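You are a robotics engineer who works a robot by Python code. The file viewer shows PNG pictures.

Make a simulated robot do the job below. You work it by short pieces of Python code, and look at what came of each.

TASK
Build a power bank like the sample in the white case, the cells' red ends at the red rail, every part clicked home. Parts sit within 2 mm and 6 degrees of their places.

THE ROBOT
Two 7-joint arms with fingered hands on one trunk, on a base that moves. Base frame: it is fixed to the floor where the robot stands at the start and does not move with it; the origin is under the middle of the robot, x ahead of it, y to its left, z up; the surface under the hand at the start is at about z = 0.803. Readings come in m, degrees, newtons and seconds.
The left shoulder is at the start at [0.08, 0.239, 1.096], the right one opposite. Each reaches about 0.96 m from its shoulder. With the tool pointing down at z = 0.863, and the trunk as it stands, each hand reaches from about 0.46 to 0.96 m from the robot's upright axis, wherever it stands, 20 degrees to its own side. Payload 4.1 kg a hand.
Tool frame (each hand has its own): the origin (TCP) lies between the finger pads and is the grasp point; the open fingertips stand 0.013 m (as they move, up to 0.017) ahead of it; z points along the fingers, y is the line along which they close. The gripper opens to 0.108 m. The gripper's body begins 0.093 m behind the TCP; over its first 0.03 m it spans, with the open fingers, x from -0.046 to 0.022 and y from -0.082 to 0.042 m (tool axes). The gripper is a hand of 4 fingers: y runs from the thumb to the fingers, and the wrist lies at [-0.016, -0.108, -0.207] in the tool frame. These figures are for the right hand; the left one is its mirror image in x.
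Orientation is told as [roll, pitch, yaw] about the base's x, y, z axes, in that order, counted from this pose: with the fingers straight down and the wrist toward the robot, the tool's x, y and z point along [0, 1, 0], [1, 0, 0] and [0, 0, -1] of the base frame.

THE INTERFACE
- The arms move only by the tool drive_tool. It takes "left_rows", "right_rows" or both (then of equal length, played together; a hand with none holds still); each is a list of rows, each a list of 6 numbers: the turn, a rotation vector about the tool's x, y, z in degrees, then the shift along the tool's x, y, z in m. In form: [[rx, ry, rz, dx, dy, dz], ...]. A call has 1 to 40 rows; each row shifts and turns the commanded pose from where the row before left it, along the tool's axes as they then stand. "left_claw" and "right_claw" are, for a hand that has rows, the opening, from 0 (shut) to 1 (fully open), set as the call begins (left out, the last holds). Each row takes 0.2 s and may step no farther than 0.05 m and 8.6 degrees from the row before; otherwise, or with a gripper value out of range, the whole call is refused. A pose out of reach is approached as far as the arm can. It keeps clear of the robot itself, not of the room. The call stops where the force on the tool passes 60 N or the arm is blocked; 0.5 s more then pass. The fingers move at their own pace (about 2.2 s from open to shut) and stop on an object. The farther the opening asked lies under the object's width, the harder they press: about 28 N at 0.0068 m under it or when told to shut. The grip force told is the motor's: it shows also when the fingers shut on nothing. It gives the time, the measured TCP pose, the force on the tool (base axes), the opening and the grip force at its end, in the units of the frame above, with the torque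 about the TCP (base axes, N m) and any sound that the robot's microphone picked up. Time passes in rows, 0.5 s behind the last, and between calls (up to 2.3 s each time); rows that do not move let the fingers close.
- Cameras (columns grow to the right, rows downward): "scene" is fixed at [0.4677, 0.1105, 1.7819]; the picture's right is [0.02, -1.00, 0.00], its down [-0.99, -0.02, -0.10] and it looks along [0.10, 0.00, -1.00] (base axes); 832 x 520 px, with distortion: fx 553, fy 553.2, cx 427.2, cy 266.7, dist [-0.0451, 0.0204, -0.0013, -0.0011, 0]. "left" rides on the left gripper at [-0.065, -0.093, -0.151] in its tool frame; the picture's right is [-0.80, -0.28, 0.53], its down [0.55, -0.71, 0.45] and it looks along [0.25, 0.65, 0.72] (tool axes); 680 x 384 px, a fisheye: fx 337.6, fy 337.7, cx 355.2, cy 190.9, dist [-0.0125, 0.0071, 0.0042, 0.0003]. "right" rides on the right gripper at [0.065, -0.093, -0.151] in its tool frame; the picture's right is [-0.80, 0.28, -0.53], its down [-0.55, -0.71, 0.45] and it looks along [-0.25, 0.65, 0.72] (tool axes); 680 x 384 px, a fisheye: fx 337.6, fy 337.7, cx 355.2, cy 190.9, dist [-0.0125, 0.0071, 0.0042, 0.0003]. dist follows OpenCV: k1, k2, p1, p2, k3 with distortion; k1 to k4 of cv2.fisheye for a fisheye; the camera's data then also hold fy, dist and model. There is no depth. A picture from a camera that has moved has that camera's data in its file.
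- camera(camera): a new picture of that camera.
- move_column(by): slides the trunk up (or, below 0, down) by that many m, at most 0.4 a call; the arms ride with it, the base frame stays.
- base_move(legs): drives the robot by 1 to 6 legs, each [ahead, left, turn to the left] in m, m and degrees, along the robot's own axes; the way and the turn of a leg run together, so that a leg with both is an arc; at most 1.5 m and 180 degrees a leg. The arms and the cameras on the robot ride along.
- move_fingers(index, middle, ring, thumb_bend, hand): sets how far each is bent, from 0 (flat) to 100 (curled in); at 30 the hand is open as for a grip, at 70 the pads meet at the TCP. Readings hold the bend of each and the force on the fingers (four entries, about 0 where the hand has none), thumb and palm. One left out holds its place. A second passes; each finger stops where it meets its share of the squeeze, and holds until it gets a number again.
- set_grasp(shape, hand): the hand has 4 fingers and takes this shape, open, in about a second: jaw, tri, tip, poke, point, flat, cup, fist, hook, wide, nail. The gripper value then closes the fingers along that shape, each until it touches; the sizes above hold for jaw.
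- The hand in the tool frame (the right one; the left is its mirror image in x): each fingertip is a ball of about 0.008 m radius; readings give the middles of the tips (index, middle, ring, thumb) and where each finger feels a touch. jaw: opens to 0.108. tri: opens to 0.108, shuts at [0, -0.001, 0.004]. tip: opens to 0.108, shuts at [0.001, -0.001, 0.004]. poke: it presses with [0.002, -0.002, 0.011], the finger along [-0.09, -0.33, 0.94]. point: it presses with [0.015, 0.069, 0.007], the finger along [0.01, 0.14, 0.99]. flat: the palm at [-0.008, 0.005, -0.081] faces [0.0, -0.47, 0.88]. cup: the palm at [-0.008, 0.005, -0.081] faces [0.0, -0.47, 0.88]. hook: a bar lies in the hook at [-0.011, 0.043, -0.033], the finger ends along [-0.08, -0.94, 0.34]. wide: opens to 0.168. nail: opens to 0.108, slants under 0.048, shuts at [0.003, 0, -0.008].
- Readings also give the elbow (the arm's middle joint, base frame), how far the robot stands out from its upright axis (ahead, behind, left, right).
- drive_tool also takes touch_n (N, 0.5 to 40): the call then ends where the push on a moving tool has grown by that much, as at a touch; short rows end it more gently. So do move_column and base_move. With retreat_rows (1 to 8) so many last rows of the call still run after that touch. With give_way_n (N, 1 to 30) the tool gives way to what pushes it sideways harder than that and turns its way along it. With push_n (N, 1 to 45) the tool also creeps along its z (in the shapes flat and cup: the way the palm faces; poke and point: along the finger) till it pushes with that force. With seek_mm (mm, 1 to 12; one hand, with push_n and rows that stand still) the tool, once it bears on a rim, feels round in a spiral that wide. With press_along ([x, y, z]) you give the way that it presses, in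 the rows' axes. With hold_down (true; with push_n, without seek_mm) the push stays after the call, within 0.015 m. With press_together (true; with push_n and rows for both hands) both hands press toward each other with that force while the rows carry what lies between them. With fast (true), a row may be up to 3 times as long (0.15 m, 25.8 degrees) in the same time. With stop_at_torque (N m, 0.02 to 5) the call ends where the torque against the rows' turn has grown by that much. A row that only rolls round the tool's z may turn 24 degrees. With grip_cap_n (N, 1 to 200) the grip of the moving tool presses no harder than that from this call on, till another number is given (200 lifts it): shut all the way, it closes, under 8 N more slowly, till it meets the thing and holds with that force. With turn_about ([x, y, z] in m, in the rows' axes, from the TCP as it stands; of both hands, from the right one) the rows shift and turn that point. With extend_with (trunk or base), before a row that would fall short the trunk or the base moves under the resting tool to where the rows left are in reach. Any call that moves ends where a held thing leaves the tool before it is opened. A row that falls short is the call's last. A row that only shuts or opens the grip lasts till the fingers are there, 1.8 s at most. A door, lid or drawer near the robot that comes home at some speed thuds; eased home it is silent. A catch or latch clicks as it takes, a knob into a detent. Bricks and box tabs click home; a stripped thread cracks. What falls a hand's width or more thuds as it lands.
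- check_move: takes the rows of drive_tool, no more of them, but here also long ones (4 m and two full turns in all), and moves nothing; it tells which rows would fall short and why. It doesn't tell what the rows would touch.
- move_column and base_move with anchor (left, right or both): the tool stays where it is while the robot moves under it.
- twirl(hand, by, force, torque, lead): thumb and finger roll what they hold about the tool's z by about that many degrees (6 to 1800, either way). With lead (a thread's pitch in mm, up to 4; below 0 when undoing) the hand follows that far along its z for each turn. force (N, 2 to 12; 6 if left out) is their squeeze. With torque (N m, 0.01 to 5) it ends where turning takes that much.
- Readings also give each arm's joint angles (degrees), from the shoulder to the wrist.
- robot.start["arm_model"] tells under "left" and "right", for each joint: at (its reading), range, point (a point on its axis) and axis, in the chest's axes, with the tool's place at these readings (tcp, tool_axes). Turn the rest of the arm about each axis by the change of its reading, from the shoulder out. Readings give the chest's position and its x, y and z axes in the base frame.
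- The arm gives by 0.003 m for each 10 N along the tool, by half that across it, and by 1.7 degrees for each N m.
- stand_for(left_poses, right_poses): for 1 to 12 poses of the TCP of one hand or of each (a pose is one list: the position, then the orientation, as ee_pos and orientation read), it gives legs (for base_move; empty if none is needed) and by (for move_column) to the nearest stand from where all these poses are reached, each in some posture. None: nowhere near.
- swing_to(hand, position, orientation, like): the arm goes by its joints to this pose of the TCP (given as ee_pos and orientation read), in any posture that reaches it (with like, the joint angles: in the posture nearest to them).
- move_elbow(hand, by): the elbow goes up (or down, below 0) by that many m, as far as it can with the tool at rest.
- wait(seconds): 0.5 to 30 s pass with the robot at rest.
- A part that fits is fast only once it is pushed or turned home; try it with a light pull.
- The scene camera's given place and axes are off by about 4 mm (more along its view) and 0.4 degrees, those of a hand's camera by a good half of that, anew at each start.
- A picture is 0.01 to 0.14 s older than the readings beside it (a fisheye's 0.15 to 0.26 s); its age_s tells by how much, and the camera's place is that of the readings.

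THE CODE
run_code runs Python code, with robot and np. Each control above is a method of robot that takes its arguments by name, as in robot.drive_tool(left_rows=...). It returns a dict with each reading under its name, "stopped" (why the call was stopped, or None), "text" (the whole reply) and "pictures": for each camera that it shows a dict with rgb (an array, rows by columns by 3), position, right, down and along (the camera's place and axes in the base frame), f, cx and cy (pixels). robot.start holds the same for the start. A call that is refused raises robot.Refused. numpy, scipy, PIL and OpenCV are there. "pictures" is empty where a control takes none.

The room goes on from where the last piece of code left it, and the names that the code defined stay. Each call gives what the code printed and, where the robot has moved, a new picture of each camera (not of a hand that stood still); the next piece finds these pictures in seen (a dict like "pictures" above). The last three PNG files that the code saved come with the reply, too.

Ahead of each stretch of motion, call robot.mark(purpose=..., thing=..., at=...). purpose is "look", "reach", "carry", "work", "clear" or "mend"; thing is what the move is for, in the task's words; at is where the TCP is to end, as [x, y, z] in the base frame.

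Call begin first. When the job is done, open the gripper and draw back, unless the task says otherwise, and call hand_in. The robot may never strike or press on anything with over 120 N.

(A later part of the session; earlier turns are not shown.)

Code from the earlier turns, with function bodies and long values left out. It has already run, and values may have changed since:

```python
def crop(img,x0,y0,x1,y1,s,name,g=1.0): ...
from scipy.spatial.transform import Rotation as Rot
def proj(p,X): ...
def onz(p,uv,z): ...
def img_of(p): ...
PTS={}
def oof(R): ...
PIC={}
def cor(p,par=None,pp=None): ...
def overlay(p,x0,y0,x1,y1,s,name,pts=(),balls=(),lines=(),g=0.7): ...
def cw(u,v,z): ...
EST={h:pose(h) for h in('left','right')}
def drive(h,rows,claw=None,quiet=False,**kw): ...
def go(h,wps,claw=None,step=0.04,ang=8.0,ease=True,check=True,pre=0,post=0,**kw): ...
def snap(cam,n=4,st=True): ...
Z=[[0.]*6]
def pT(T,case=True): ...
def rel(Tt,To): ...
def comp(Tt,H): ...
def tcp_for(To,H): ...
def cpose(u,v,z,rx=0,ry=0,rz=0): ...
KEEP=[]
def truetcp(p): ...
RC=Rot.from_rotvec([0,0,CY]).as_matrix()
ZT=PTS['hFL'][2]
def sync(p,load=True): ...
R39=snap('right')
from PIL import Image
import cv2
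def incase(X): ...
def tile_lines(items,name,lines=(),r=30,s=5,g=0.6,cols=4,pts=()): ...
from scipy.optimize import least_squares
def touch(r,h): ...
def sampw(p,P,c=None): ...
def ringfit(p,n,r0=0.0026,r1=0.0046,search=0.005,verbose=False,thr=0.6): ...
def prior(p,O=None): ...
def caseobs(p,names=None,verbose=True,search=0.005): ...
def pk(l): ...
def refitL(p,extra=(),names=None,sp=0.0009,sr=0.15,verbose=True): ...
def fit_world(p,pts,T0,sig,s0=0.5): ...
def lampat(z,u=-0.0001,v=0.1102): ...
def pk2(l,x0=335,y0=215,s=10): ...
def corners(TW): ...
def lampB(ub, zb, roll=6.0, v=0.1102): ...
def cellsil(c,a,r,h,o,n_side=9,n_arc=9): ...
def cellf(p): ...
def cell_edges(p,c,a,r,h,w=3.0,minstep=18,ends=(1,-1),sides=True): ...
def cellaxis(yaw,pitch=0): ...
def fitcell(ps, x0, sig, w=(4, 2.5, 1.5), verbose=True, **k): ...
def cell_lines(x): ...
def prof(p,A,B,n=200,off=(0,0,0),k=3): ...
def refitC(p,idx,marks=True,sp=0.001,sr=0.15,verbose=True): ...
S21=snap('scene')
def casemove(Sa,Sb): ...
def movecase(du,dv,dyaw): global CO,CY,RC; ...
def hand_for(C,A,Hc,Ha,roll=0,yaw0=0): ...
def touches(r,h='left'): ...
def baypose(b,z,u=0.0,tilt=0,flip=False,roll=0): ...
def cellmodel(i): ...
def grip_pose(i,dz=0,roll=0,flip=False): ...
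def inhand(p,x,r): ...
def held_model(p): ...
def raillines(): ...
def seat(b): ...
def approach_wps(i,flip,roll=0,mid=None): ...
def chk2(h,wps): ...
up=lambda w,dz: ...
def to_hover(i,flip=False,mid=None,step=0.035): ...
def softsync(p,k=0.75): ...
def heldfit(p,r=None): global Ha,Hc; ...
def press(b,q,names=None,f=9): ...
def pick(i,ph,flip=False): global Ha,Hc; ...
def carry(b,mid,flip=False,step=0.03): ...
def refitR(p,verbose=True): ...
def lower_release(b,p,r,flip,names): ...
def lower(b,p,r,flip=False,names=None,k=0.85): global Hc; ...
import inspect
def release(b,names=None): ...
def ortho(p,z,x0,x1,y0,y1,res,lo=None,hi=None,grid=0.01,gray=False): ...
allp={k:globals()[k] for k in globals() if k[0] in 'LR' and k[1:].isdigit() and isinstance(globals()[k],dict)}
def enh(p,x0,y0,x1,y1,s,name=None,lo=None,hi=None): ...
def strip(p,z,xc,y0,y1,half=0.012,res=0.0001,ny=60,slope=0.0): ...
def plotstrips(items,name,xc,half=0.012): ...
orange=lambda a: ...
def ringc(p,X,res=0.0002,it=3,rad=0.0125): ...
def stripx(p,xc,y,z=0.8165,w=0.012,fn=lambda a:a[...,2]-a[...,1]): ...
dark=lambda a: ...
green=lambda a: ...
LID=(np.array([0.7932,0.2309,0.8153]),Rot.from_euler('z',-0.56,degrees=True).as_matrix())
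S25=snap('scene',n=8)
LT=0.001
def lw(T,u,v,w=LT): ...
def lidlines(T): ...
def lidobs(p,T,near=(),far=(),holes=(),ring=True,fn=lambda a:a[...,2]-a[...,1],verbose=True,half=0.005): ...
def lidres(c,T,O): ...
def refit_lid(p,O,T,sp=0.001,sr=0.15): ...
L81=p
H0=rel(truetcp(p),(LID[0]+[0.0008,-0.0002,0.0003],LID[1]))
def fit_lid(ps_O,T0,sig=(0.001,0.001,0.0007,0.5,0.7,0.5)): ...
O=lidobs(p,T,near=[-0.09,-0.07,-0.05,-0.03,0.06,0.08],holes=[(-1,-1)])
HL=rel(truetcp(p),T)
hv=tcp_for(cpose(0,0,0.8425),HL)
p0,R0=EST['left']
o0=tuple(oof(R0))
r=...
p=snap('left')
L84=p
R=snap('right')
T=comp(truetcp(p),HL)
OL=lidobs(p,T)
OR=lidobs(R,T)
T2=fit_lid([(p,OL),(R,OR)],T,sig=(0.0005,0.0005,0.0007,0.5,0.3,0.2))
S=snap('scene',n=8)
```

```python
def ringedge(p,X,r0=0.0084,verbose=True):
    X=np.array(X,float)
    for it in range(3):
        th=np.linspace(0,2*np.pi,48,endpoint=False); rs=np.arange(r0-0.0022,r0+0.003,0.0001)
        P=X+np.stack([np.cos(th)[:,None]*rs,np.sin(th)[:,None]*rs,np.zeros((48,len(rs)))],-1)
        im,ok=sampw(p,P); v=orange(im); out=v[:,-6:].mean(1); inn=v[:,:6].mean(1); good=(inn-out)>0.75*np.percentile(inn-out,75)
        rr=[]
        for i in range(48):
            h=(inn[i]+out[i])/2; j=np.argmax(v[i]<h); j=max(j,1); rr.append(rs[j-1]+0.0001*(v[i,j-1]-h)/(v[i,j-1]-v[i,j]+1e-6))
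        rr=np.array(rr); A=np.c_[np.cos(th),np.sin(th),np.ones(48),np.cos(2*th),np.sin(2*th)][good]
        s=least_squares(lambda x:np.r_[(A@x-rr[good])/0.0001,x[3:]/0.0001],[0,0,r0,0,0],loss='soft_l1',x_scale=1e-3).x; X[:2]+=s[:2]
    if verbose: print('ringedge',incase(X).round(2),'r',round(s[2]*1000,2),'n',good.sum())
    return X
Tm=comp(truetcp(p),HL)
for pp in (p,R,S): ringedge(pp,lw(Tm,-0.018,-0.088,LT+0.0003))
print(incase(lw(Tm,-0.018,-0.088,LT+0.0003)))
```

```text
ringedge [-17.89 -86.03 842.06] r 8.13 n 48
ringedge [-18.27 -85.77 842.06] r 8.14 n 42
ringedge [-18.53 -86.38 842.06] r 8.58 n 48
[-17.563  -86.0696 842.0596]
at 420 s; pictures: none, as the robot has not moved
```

```python
Tm2=(Tm[0]+RC@np.array([-0.00045,0.0001,0]),Tm[1]); HL=rel(truetcp(p),Tm2); pT(Tm2)
sync(p)
r=go('left',[tcp_for(cpose(0,0,0.8368),HL)],step=0.003); touch(r,'left')
p=snap('left'); L85=p; refitL(p,names=['hFR','hNR'])
Tm=comp(truetcp(p),HL); pT(Tm)
R=snap('right'); refitR(R); S=snap('scene',n=8)
for pp in (p,R,S): ringedge(pp,lw(Tm,-0.018,-0.088,LT+0.0003))
overlay(p,440,90,600,250,6,'a.png',lines=lidlines(Tm),pts=[PTS[n] for n in ['hFR','hNR','hNL']],g=0.6)
overlay(R,20,80,180,190,6,'b.png',lines=lidlines(Tm),pts=[PTS[n] for n in ['hFR','hNR']],g=0.7)
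```

```text
uvz [  0.37   1.95 840.67] rot [-0.04  0.09 -0.25]
t=421.8 left pos [549.7  96.9 838.9] ori [0.1, -0.2, -0.8] F [0.7, -0.1, -0.3] T [0.0, -0.02, 0.02] w 0.0843 grip 12.2 ff [5.2, 6.5, 0.0, 0.0, 11.6, 0.0] stopped None
   | left joints allow a turn about the tool's z of: [70.0, -70.0]
['left_fingertips: [[-0.0098, 0.0504, 0.0048], [0.0086, 0.05, 0.0044], [0.0274, -0.0037, -0.0714], [0.0053, -0.049, 0.0026]]', 'left_touch: [[-0.0102, 0.0448, 0.0044], [0.009, 0.0446, 0.0037], -, [0.0053, -0.0437, 0.0034]]']
  refitL 2 [-0.01  0.    0.03] [0.12 0.12 0.15] rms 0.13 tcp [551.1  95.7 839.6] EST [551.7  95.4 839.3]
  uvz [ -0.53   0.31 837.11] rot [-0.06  0.07 -0.24]
hFR -0.06 0.7 0.95; hNR 0.77 0.81 0.97; p7 no 0.48781294

ringedge [-19.35 -87.52 838.53] r 8.11 n 48
ringedge [-19.24 -88.5  838.53] r 8.14 n 48
ringedge [-19.99 -88.49 838.53] r 8.48 n 48
at 423 s; pictures: scene, left, a.png, b.png
```

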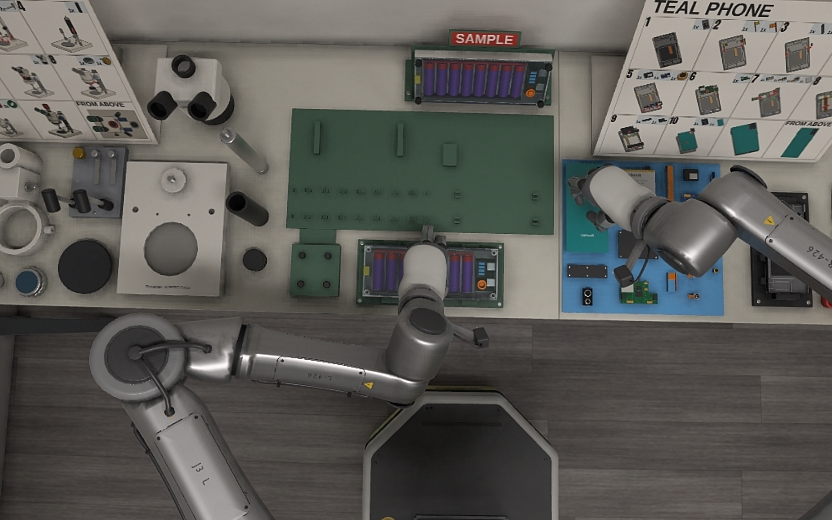

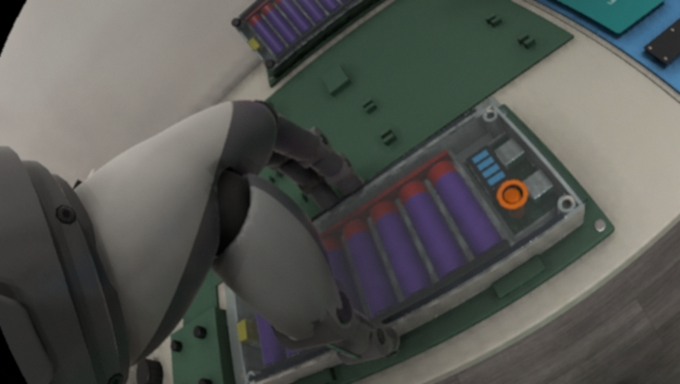

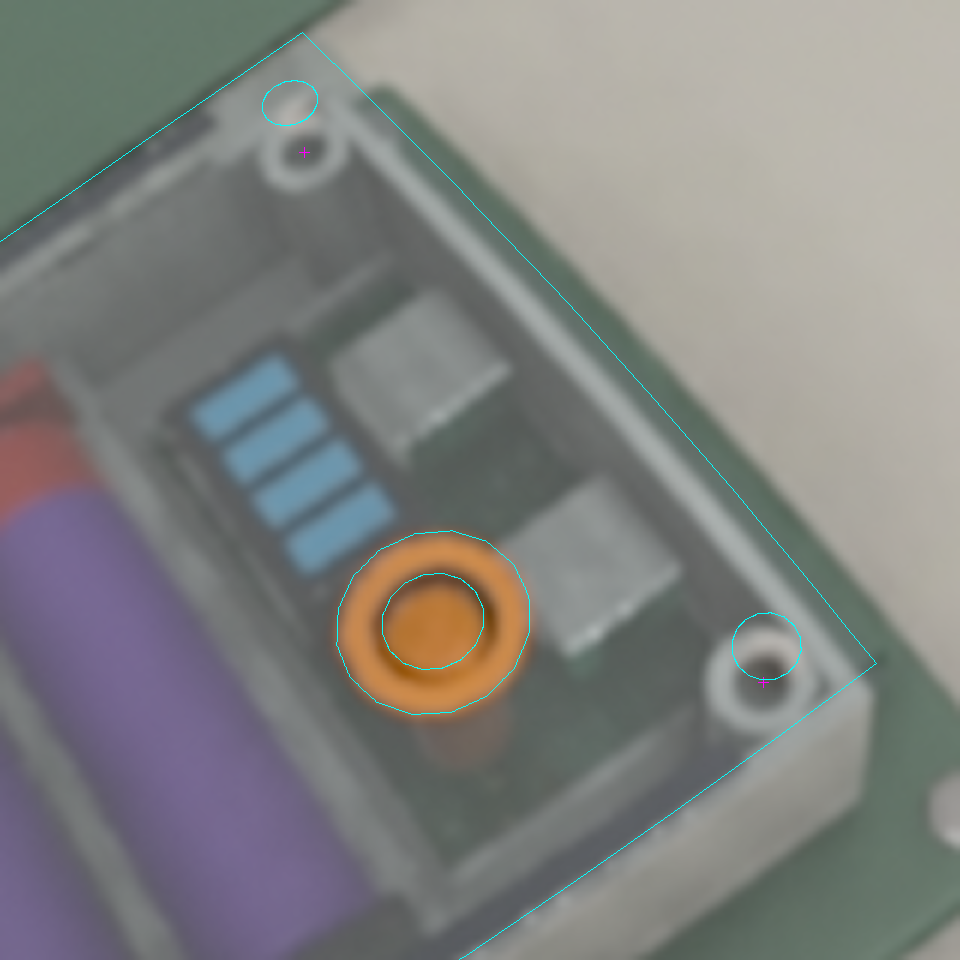

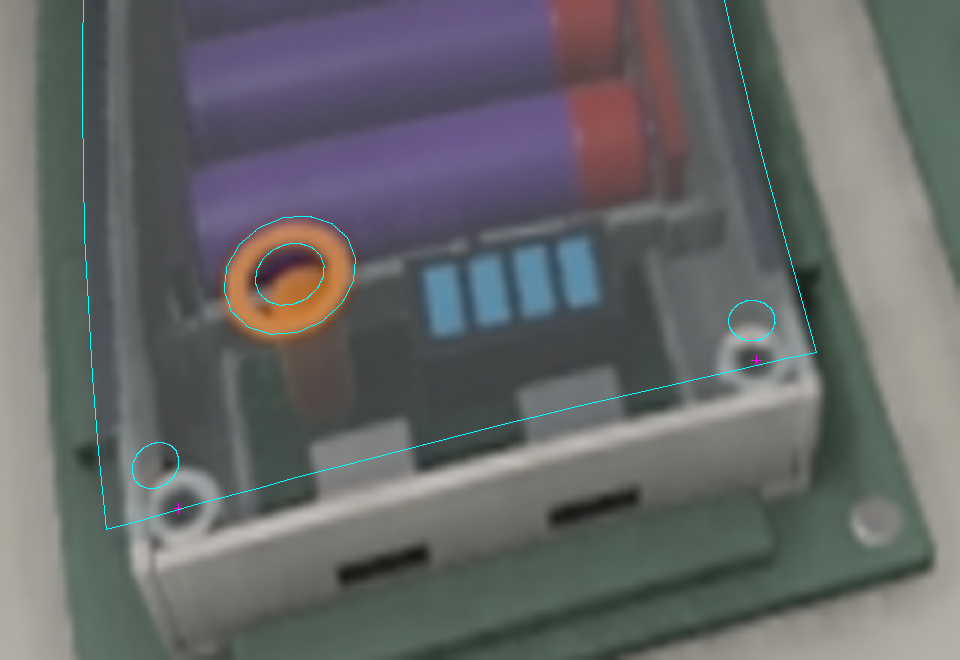

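```python
Tm2=(Tm[0]+RC@np.array([-0.0002,-0.0001,-0.0004]),Tm[1]); HL=rel(truetcp(p),Tm2); pT(Tm2)
sync(p)
r=go('left',[tcp_for(cpose(0,0,0.8364),HL),tcp_for(cpose(0,0,0.8340),HL)],step=0.0012,ease=False,touch_n=2.5); touch(r,'left')
p=snap('left'); L86=p; refitL(p,names=['hFR','hNR'])
Tm=comp(truetcp(p),HL); pT(Tm)
R=snap('right'); refitR(R); S=snap('scene',n=8)
for pp in (p,R,S): ringedge(pp,lw(Tm,-0.018,-0.088,LT+0.0003))
overlay(p,440,90,600,250,6,'a.png',lines=lidlines(Tm),pts=[PTS[n] for n in ['hFR','hNR','hNL']],g=0.6)
overlay(R,20,80,180,190,6,'b.png',lines=lidlines(Tm),pts=[PTS[n] for n in ['hFR','hNR']],g=0.7)
overlay(p,210,270,330,384,7,'c.png',lines=lidlines(Tm)+[(cw(-0.0437,0.05,ZT),cw(-0.0437,0.1153,ZT)),(cw(-0.0437,0.1153,ZT),cw(0.0437,0.1153,ZT))],pts=[PTS[n] for n in ['hFR','hNR','hNL','hFL']],g=0.6)
```

```text
uvz [ -0.73   0.21 836.71] rot [-0.06  0.07 -0.24]
t=424.4 left pos [550.9  97.4 836.1] ori [0.1, -0.2, -0.3] F [-0.2, -0.5, -1.2] T [0.01, 0.01, 0.0] w 0.0842 grip 12.6 ff [5.1, 6.4, 0.0, 0.0, 11.6, 0.0] stopped None
   | left joints allow a turn about the tool's z of: [70.0, -70.0]
['left_fingertips: [[-0.0098, 0.0504, 0.0048], [0.0086, 0.05, 0.0044], [0.0274, -0.0037, -0.0714], [0.0053, -0.049, 0.0026]]', 'left_touch: [[-0.0103, 0.0457, 0.0044], [0.0097, 0.0448, 0.0044], -, [0.0063, -0.0433, 0.0031]]']
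  refitL 2 [-0.02  0.01  0.06] [ 0.16 -0.62  0.33] rms 0.25 tcp [552.3  95.4 836.9] EST [551.9  95.5 836.9]
  uvz [  0.4   -0.11 834.  ] rot [-0.07  0.08  0.29]
hFR -0.09 0.68 0.95; hNR 0.77 0.73 0.97; p7 no 0.48393065

ringedge [-17.22 -88.02 835.44] r 8.16 n 48
ringedge [-17.59 -87.95 835.44] r 8.21 n 48
ringedge [-18.02 -88.75 835.44] r 8.49 n 48
at 426 s; pictures: scene, a.png, b.png, c.png
```

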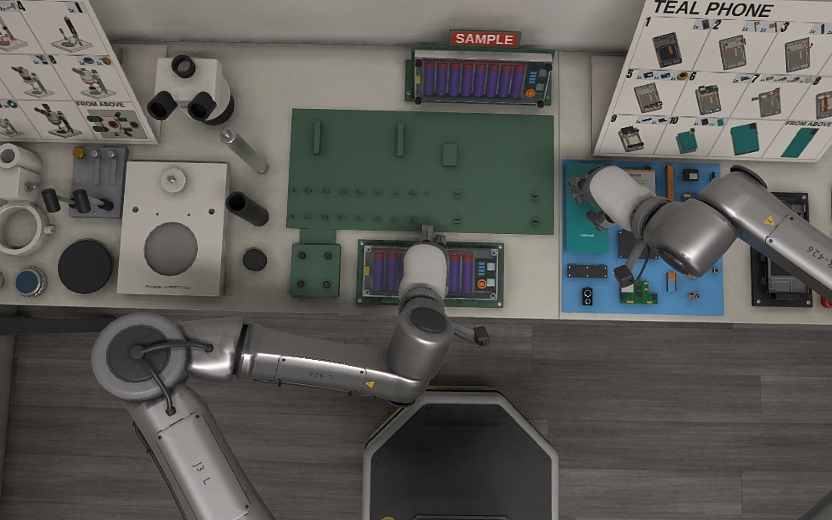

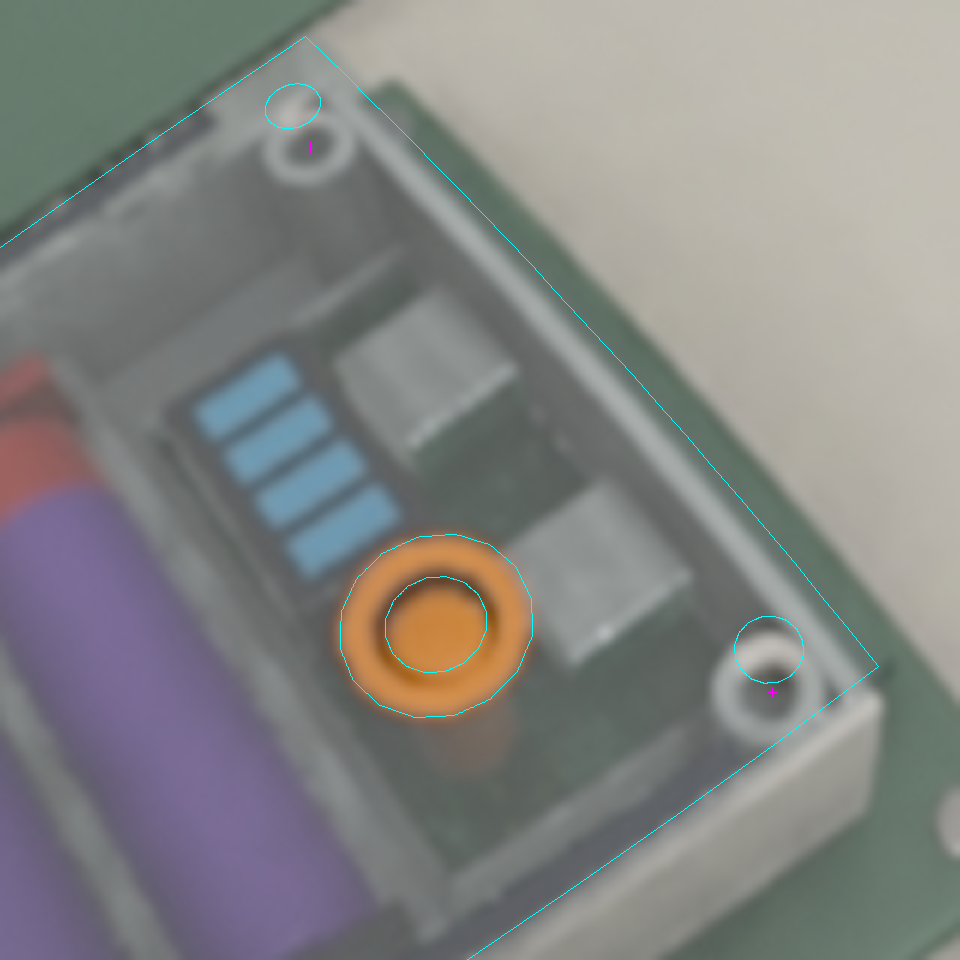

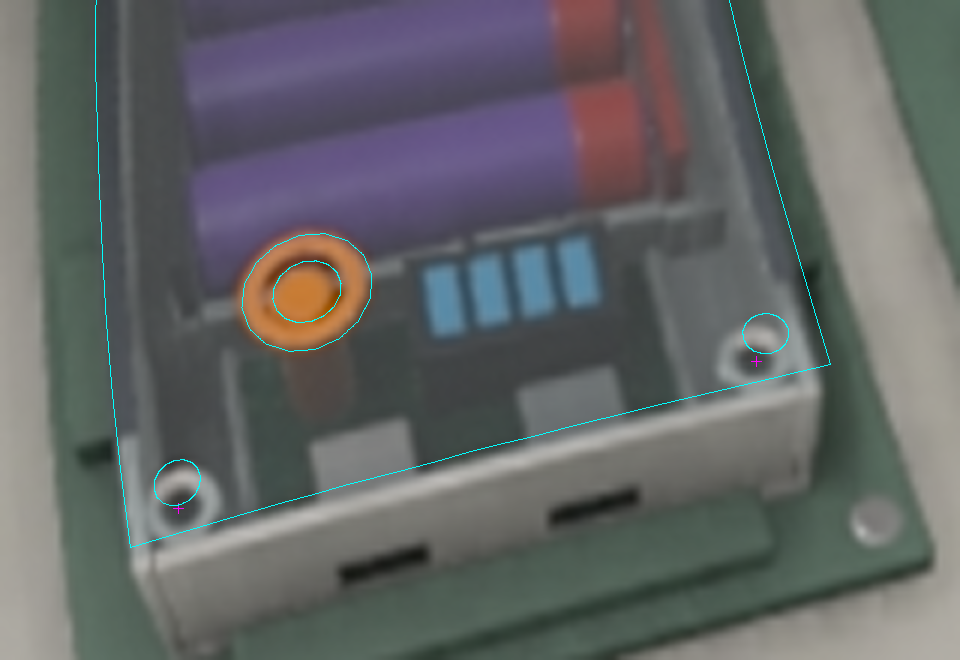

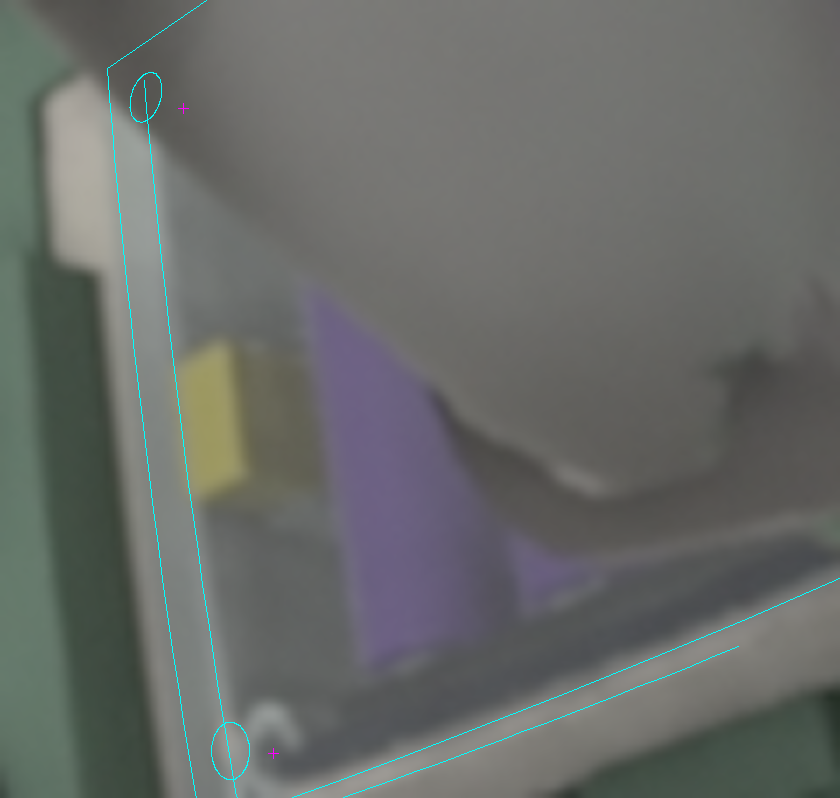

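```python
Tm2=(Tm[0]+RC@np.array([-0.0002,0,0]),Tm[1]); HL=rel(truetcp(p),Tm2)
sync(p); EST['left']=(EST['left'][0],Rot.from_euler('z',-0.1,degrees=True).as_matrix()@EST['left'][1])
robot.mark(purpose='work',thing='lid',at=[0.5518,0.0955,0.833])
r=go('left',[tcp_for(cpose(0,0,0.8325),HL),tcp_for(cpose(0,0,0.8260),HL)],step=0.001,ease=False,touch_n=9); touch(r,'left')
p=snap('left'); L87=p; refitL(p,names=['hFR','hNR'])
Tm=comp(truetcp(p),HL); pT(Tm)
R=snap('right'); refitR(R); S=snap('scene',n=8)
for pp in (p,R,S): ringedge(pp,cw(-0.018,-0.088,0.8317))
TS=cpose(0,0,0.8304)
overlay(p,440,90,600,250,6,'a.png',lines=lidlines(TS),g=0.6)
overlay(R,20,80,180,190,6,'b.png',lines=lidlines(TS),g=0.7)
overlay(p,210,270,330,384,7,'c.png',lines=lidlines(TS),g=0.6)
```

```text
t=428.2 left pos [551.6  95.4 832. ] ori [0.1, -0.7, -0.2] F [0.1, 1.5, 6.4] T [0.01, 0.05, 0.02] w 0.0827 grip 11.7 ff [4.3, 5.0, 0.1, 0.0, 10.0, 0.1] stopped None
   | left joints allow a turn about the tool's z of: [70.0, -70.0]
['left_fingertips: [[-0.01, 0.0493, 0.005], [0.0083, 0.0491, 0.003], [0.0274, -0.0037, -0.0714], [0.0051, -0.0491, 0.0022]]', 'left_touch: [[-0.0092, 0.0438, 0.0031], [0.0081, 0.0439, 0.0019], -, [0.0051, -0.0435, 0.0015]]']
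  refitL 2 [0.02 0.   0.01] [-0.59  0.64 -0.28] rms 0.21 tcp [552.2  94.7 832.1] EST [552.1  95.5 828.9]
  uvz [  0.18  -0.74 829.2 ] rot [-0.04 -0.43  0.33]
hFR -0.08 0.69 0.94; hNR 0.95 0.65 0.98; p7 no 0.48268482

ringedge [-16.77 -88.41 831.7 ] r 8.24 n 48
ringedge [-18.12 -86.57 831.7 ] r 8.29 n 48
ringedge [-18.27 -88.88 831.7 ] r 8.49 n 48
at 430 s; pictures: scene, left, a.png, b.png, c.png
```

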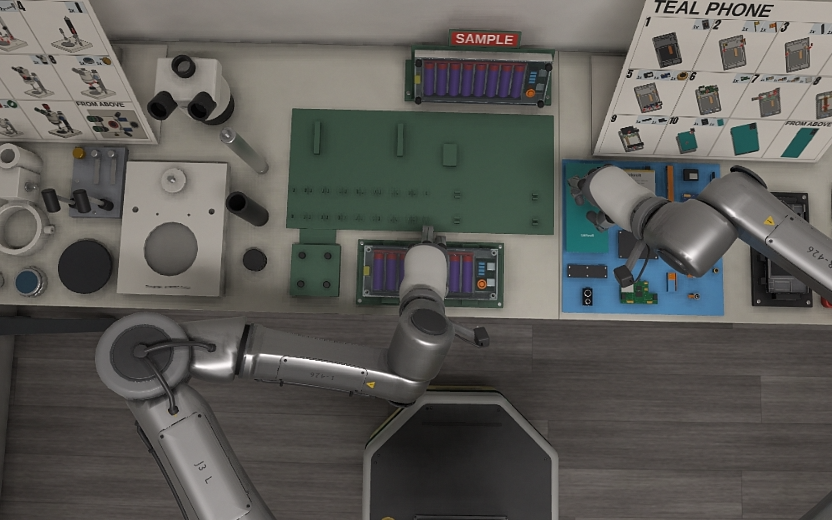

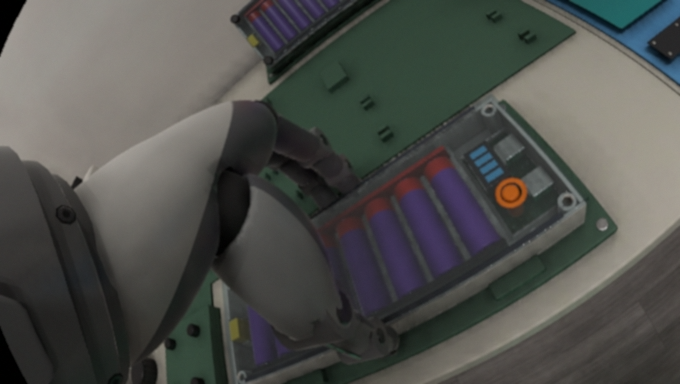

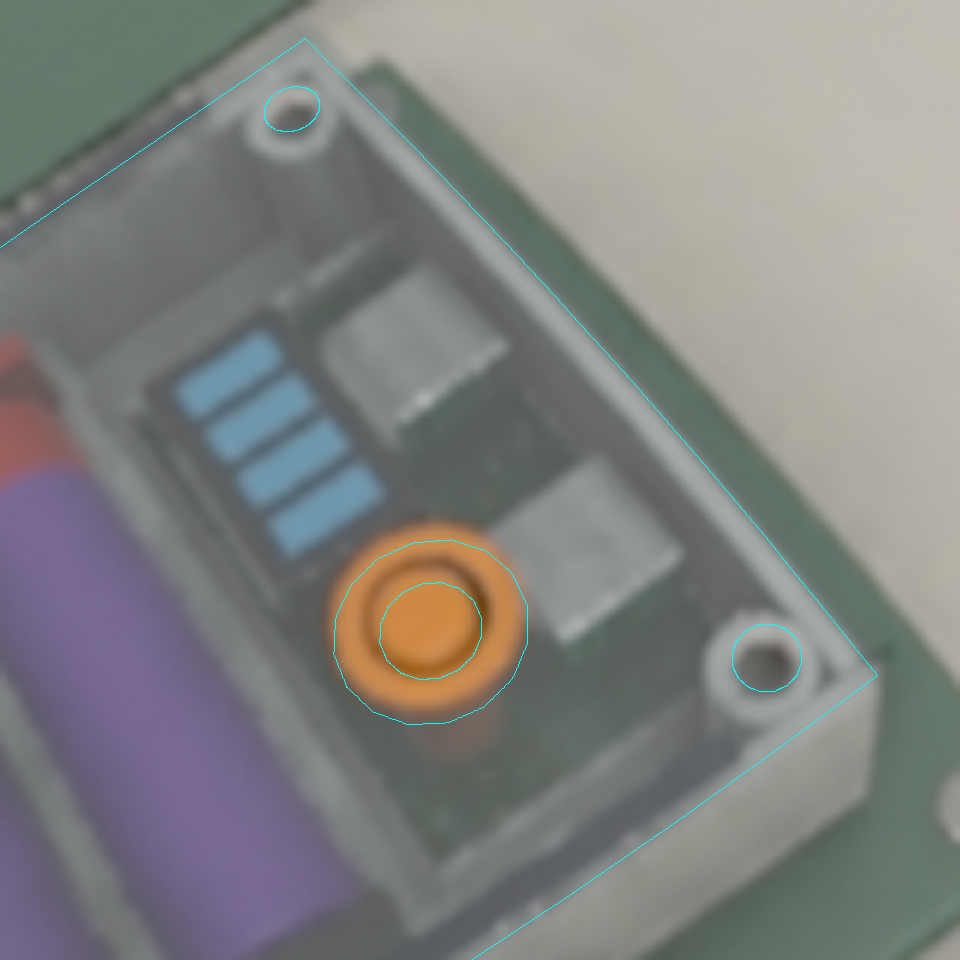

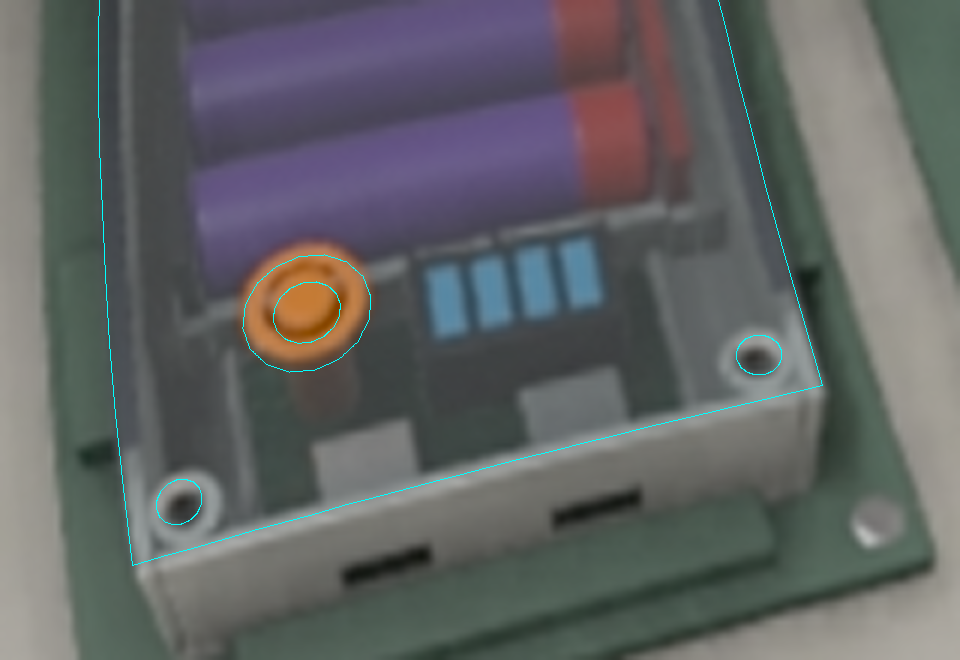

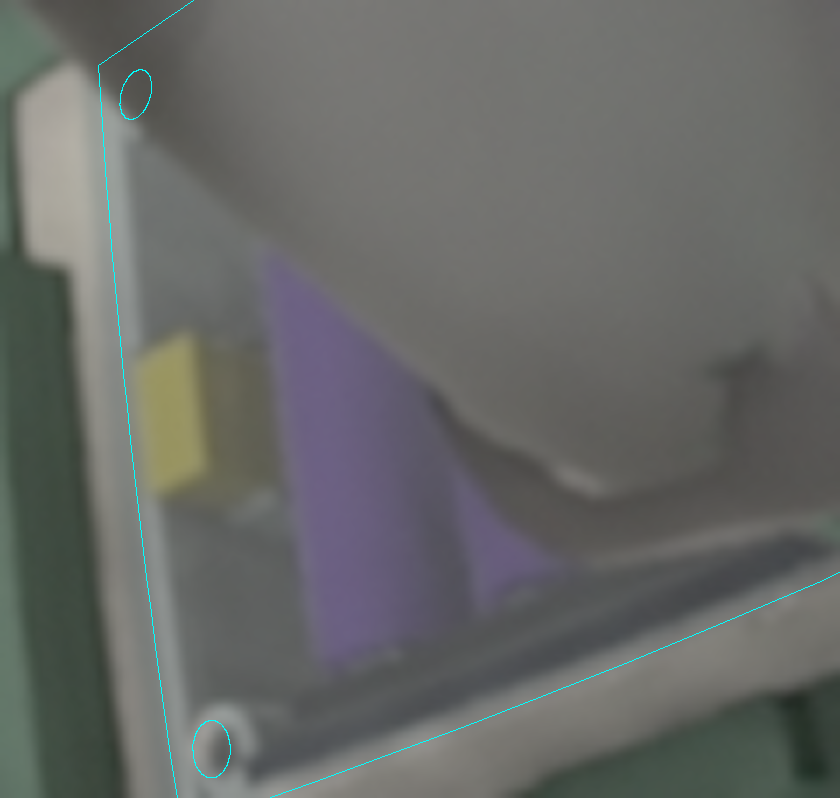

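```python
print([k for k in PTS])
Xs=onz(cor(S25),(530.5,93.5),0.832); print(Xs)
obs=[]
for k,pp in list(allp.items())+[('S25',S25),('S21',S21),('L84',L84),('L87',L87)]:
    c=cor(pp); uv=proj(c,Xs); H,W=pp['rgb'].shape[:2]
    if 8<uv[0]<W-8 and 8<uv[1]<H-8 and (Xs-c['position'])@c['along']>0 and id(pp) in PIC or k[0]=='S':
        a,ok=sampw(pp,np.array([[Xs+[0,0.006,0],Xs-[0,0.006,0],Xs]]))
        if orange(a).mean()>25:
            X,pr=ringc(pp,Xs); sl=(X-c['position'])[:2]/(c['position'][2]-X[2]); print(k,(X*1000).round(1),sl.round(2),round(np.linalg.norm(X-c['position']),2)); obs.append((X,sl,k))
```

```text
['btn', 'dot', 'gauge', 'hFL', 'hFR', 'hNL', 'hNR', 'm0', 'm1', 'm2', 'm4', 'm5', 'm6', 'm7', 'mFL', 'mFR', 'mNL', 'mNR', 'p0', 'p1', 'p2', 'p3', 'p4', 'p5', 'p6', 'p7', 'pin1', 'pin2', 'pin3', 'pin4', 'ring', 'usb1', 'usb2', 'yel', 'm3']
[ 0.8742 -0.0769  0.832 ]
S25 [875.9 -75.9 832. ] [ 0.43 -0.19] 1.05
S21 [875.9 -75.9 832. ] [ 0.43 -0.19] 1.05
at 430 s; pictures: none, as the robot has not moved
```

```python
Xs=np.array([0.8759,-0.0759,0.832]); it=[]
for k,pp in list(allp.items())+[('L84',L84),('L87',L87)]:
    c=cor(pp); uv=proj(c,Xs); H,W=pp['rgb'].shape[:2]
    if 8<uv[0]<W-8 and 8<uv[1]<H-8 and (Xs-c['position'])@c['along']>0:
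        it.append((k,pp,np.linalg.norm(Xs-c['position'])))
it.sort(key=lambda t:t[2]); print([(k,round(d,2),id(pp) in PIC) for k,pp,d in it])
tile_lines([(pp,Xs) for k,pp,d in it[:20]],'a.png',r=25,s=4,cols=5,pts=[Xs])
```

```text
[('L22', np.float64(0.23), True), ('L23', np.float64(0.23), True), ('R39', np.float64(0.24), False), ('R40', np.float64(0.24), False), ('L21', np.float64(0.24), True), ('R38', np.float64(0.25), False), ('R24', np.float64(0.26), False), ('R25', np.float64(0.26), False), ('R23', np.float64(0.27), True), ('R28', np.float64(0.27), True), ('R26', np.float64(0.27), False), ('R34', np.float64(0.27), False), ('R27', np.float64(0.27), True), ('R29', np.float64(0.28), True), ('R22', np.float64(0.29), True), ('R14', np.float64(0.34), True), ('R3', np.float64(0.36), True), ('R2', np.float64(0.38), False), ('R45', np.float64(0.4), True), ('R51', np.float64(0.4), True), ('R46', np.float64(0.4), False), ('R47', np.float64(0.4), False), ('R48', np.float64(0.4), False), ('R52', np.float64(0.4), True), ('R50', np.float64(0.4), False), ('R49', np.float64(0.4), False), ('R33', np.float64(0.46), True), ('R37', np.float64(0.46), True), ('R35', np.float64(0.46), True), ('R36', np.float64(0.46), True), ('R1', np.float64(0.46), True), ('R32', np.float64(0.47), True), ('R31', np.float64(0.47), True), ('R9', np.float64(0.47), True), ('R10', np.float64(0.47), True), ('R30', np.float64(0.47), True), ('R11', np.float64(0.47), True), ('R4', np.float64(0.48), True), ('R13', np.float64(0.48), True), ('R8', np.float64(0.49), True), ('R7', np.float64(0.49), False), ('R6', np.float64(0.49), True), ('R12', np.float64(0.49), True), ('R5', np.float64(0.49), True), ('R21', np.float64(0.52), True), ('R20', np.float64(0.52), True), ('R19', np.float64(0.54), True), ('R18', np.float64(0.54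), True), ('R16', np.float64(0.54), True), ('R17', np.float64(0.54), True), ('R15', np.float64(0.55), True)]
at 430 s; pictures: a.png
```

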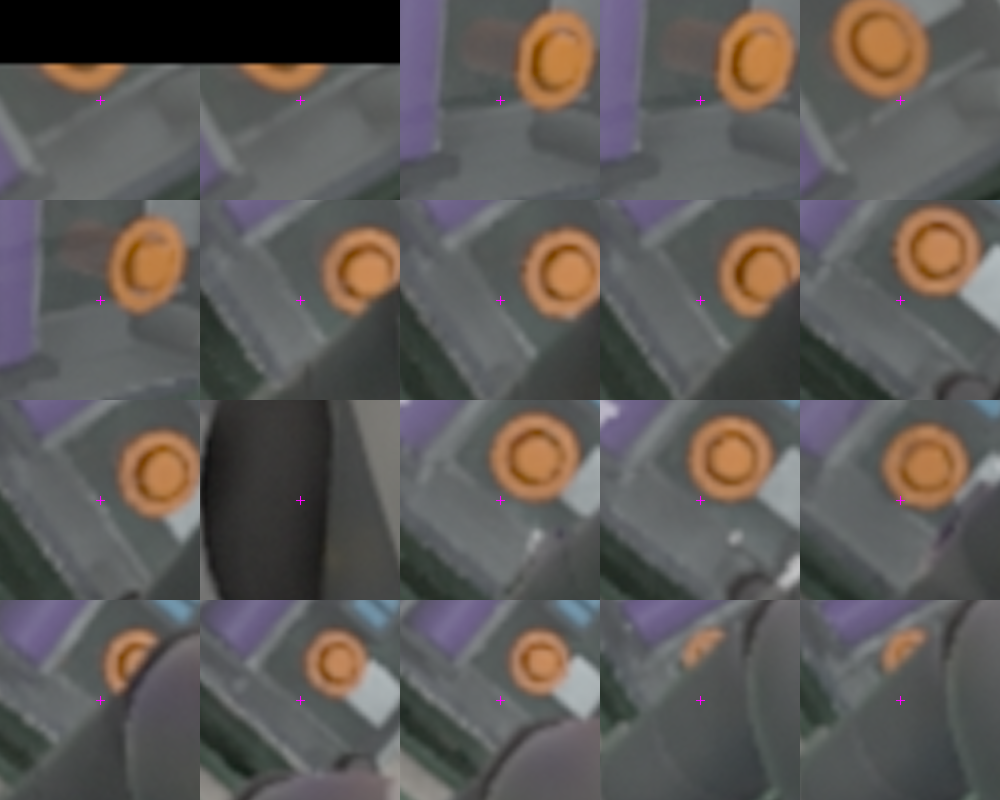

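```python
def raypt(p,uv,z): return onz(cor(p),uv,z)
tiles={'R39':(555-400,60),'L21':(880-800,47),'R28':(938-800,50),'R27':(535-400,58),'R29':(731-600,58),'R22':(925-800,66),'R3':(335-200,63),'R38':(147,64)}
A=[];b=[];est={}
for k,(a_,b_) in tiles.items():
    pp=globals()[k]; uv=proj(cor(pp),Xs)+(np.array([a_,b_])-100)/4; X=raypt(pp,uv,0.832); c=cor(pp)['position']; sl=(X-c)[:2]/(c[2]-X[2]); est[k]=X
    print(k,(X*1000).round(1),sl.round(2)); A+=[[1,0,sl[0]],[0,1,sl[1]]]; b+=[X[0],X[1]]
A+=[[1,0,0.43],[0,1,-0.19]]; b+=[0.8759,-0.0759]
s=np.linalg.lstsq(np.array(A),np.array(b),rcond=None)[0]; print(s[:2],0.832+s[2])
Xr=np.array([s[0],s[1],0.832+s[2]])
def orth2(p,X,h=0.012,res=0.00008):
    g=np.arange(h,-h,-res); Y,XX=np.meshgrid(X[1]+g,X[0]+g); im,ok=sampw(p,np.stack([XX,Y,np.full_like(XX,X[2])],-1))
    a=(np.clip(im/np.percentile(im,99.5),0,1)**0.9*255).astype(np.uint8).copy(); n=len(g)//2; cv2.drawMarker(a,(n,n),(0,255,255),cv2.MARKER_CROSS,12,1)
    c=cor(p)['position']; cv2.putText(a,'sl %.2f %.2f'%tuple((X-c)[:2]/(c[2]-X[2])),(3,14),0,0.45,(255,255,0),1); return a
ims=[]
for k in ['R39','R38','L21','R27']:
    pp=globals()[k]; c=cor(pp)['position']; X=est[k]; X=c+(X-c)*(Xr[2]-c[2])/(X[2]-c[2]); X=ringedge(pp,X,verbose=False); ims.append(orth2(pp,X))
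ims2=[orth2(pp,ringedge(pp,cw(-0.018,-0.088,0.8339))) for pp in (p,R,S)]+[ims[0]*0]
Image.fromarray(np.vstack([np.hstack(ims),np.hstack(ims2)])).save('a.png')
```

```text
R39 [883.7 -94.5 832. ] [ 0.95 -1.29]
L21 [890.7 -83.2 832. ] [ 1.25 -0.7 ]
R28 [904.9 -80.5 832. ] [ 2.09 -0.46]
R27 [897.1 -79.5 832. ] [ 1.65 -0.39]
R29 [897.1 -78.9 832. ] [ 1.66 -0.36]
R22 [890.6 -77.3 832. ] [ 1.32 -0.28]
R3 [916.3 -88.5 832. ] [ 2.75 -0.95]
R38 [882.  -91.4 832. ] [ 0.81 -1.1 ]
[ 0.8681 -0.0722] 0.8494473328196692
ringedge [-17.92 -88.1  833.9 ] r 8.12 n 48
ringedge [-18.01 -88.26 833.9 ] r 8.2 n 48
ringedge [-18.39 -88.68 833.9 ] r 8.48 n 48
at 430 s; pictures: a.png
```

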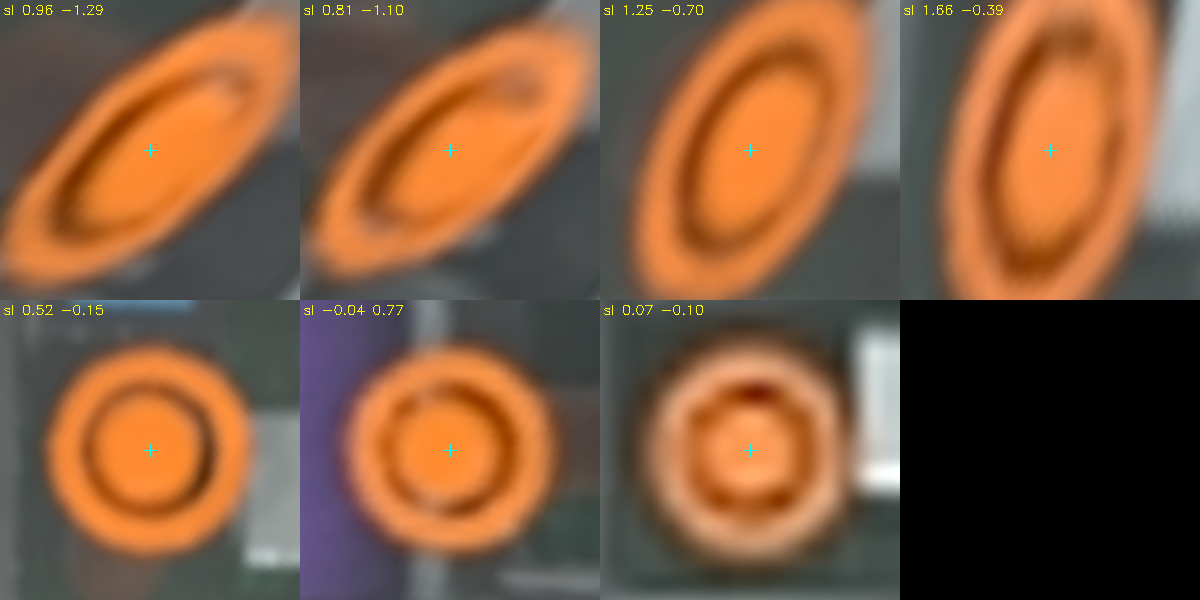

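```python
def orth3(p,X,tilt,h=0.012,res=0.00008):
    e1=np.array([np.cos(tilt),0,np.sin(tilt)]); e2=np.array([0,1.,0]); n3=np.cross(e1,e2)
    g=np.arange(h,-h,-res); B,A=np.meshgrid(g,g)
    for it in range(3):
        P=X+A[...,None]*e1+B[...,None]*e2; im,ok=sampw(p,P); v=orange(im); w=(v>0.5*np.percentile(v,90))*1.0
        from scipy.ndimage import binary_fill_holes,binary_closing
        w=binary_fill_holes(binary_closing(w>0,iterations=8))*1.0; X=(P*w[...,None]).sum((0,1))/w.sum()
    a=(np.clip(im/np.percentile(im,99.5),0,1)**1.5*255).astype(np.uint8).copy(); n=len(g)//2; cv2.drawMarker(a,(n,n),(0,255,255),cv2.MARKER_CROSS,12,1)
    for rr in (0.0037,0.0082): cv2.circle(a,(n,n),int(rr/res),(0,255,255),1)
    d=X-cor(p)['position']; cv2.putText(a,'sl %.2f %.2f'%(-(d@e1)/(d@n3),-(d@e2)/(d@n3)),(3,14),0,0.45,(255,255,0),1); return a
ims=[]
for k in ['R39','R38','L21','R27']:
    pp=globals()[k]; c=cor(pp)['position']; X=est[k]; X=c+(X-c)*(Xr[2]-c[2])/(X[2]-c[2]); ims.append(orth3(pp,X,np.radians(50)))
ims2=[orth3(pp,cw(-0.018,-0.088,0.8339),0) for pp in (p,R,S)]+[ims[0]*0]
Image.fromarray(np.vstack([np.hstack(ims),np.hstack(ims2)])).save('a.png')
crop(img_of(R39),300,0,680,300,3,'b.png',g=0.6)
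```

```text
at 430 s; pictures: a.png, b.png
```

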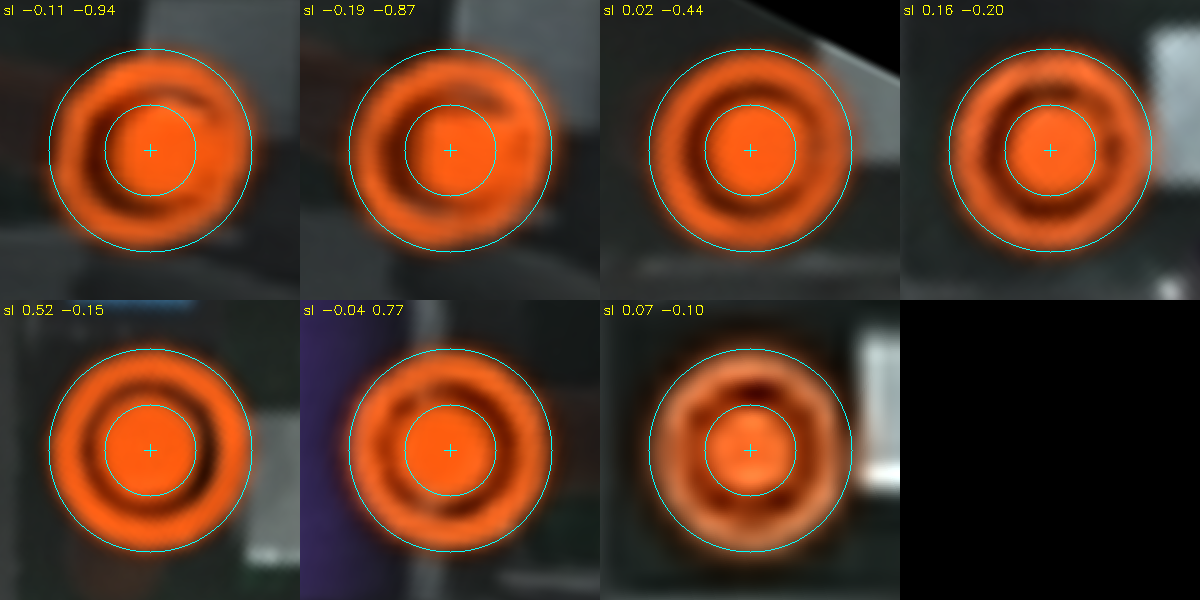

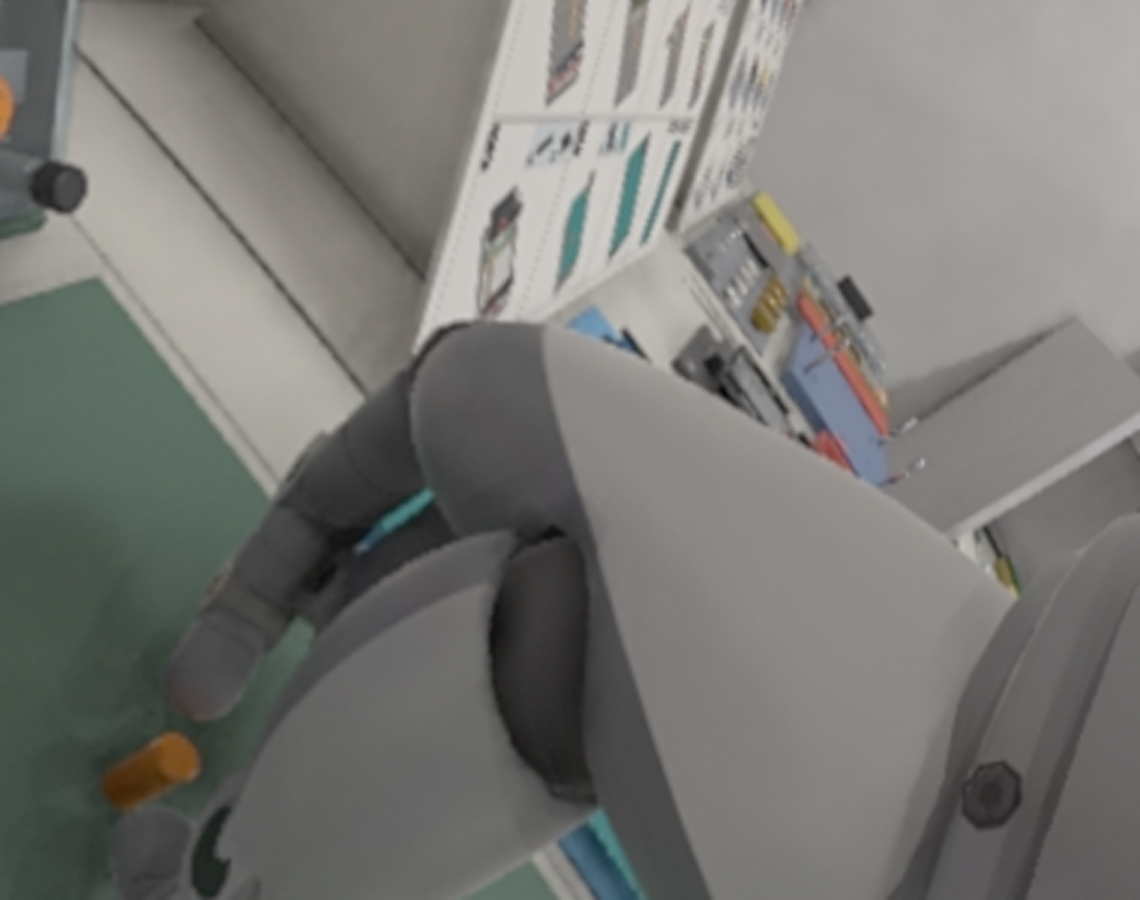

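```python
robot.mark(purpose='work',thing='lid',at=[0.552,0.095,0.830])
r=drive('left',Z*2+[[0,0,0,0,0,0.001]]*5,claw=0.0,grip_cap_n=24,touch_n=12); touch(r,'left')
p=snap('left'); L88=p; refitL(p,names=['hFR','hNR'])
R=snap('right'); refitR(R); S=snap('scene',n=8)
def ringz(ps,z0=0.833):
    A=[];b=[]
    for pp in ps:
        X=ringedge(pp,cw(-0.018,-0.088,z0),verbose=False); c=cor(pp)['position']; sl=(X-c)[:2]/(c[2]-X[2]); A+=[[1,0,sl[0]],[0,1,sl[1]]]; b+=[X[0],X[1]]
    s=np.linalg.lstsq(np.array(A),np.array(b),rcond=None)[0]; X=np.array([s[0],s[1],z0+s[2]]); print('ring',incase(X).round(2)); return X
X=ringz([p,R])
Image.fromarray(np.hstack([orth3(pp,X,0) for pp in (p,R,S)])).save('a.png')
```

```text
t=431.6 left pos [551.1  96.4 830.6] ori [0.2, -0.8, -0.2] F [-1.0, 1.1, 14.0] T [0.03, 0.09, 0.06] w 0.0768 grip 24.0 ff [10.8, 11.0, 0.0, 0.0, 23.0, 0.0] stopped None
   | left joints allow a turn about the tool's z of: [70.0, -70.0]
['left_fingertips: [[-0.0102, 0.0479, 0.0043], [0.0088, 0.049, 0.0038], [0.0274, -0.0037, -0.0714], [0.0054, -0.0468, 0.0024]]', 'left_touch: [[-0.0109, 0.0434, 0.0028], [0.0091, 0.0439, 0.0026], -, [0.005, -0.0438, 0.001]]']
  refitL 2 [-0.  0.  0.] [ 0.02 -0.25  0.05] rms 0.03 tcp [552.3  94.9 831. ] EST [552.1  95.5 823.9]
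hFR -0.04 -1.33 0.95; hNR 1.03 -1.34 0.97; p7 no 0.47563303

ring [-18.33 -88.03 833.88]
at 433 s; pictures: scene, left, a.png
```

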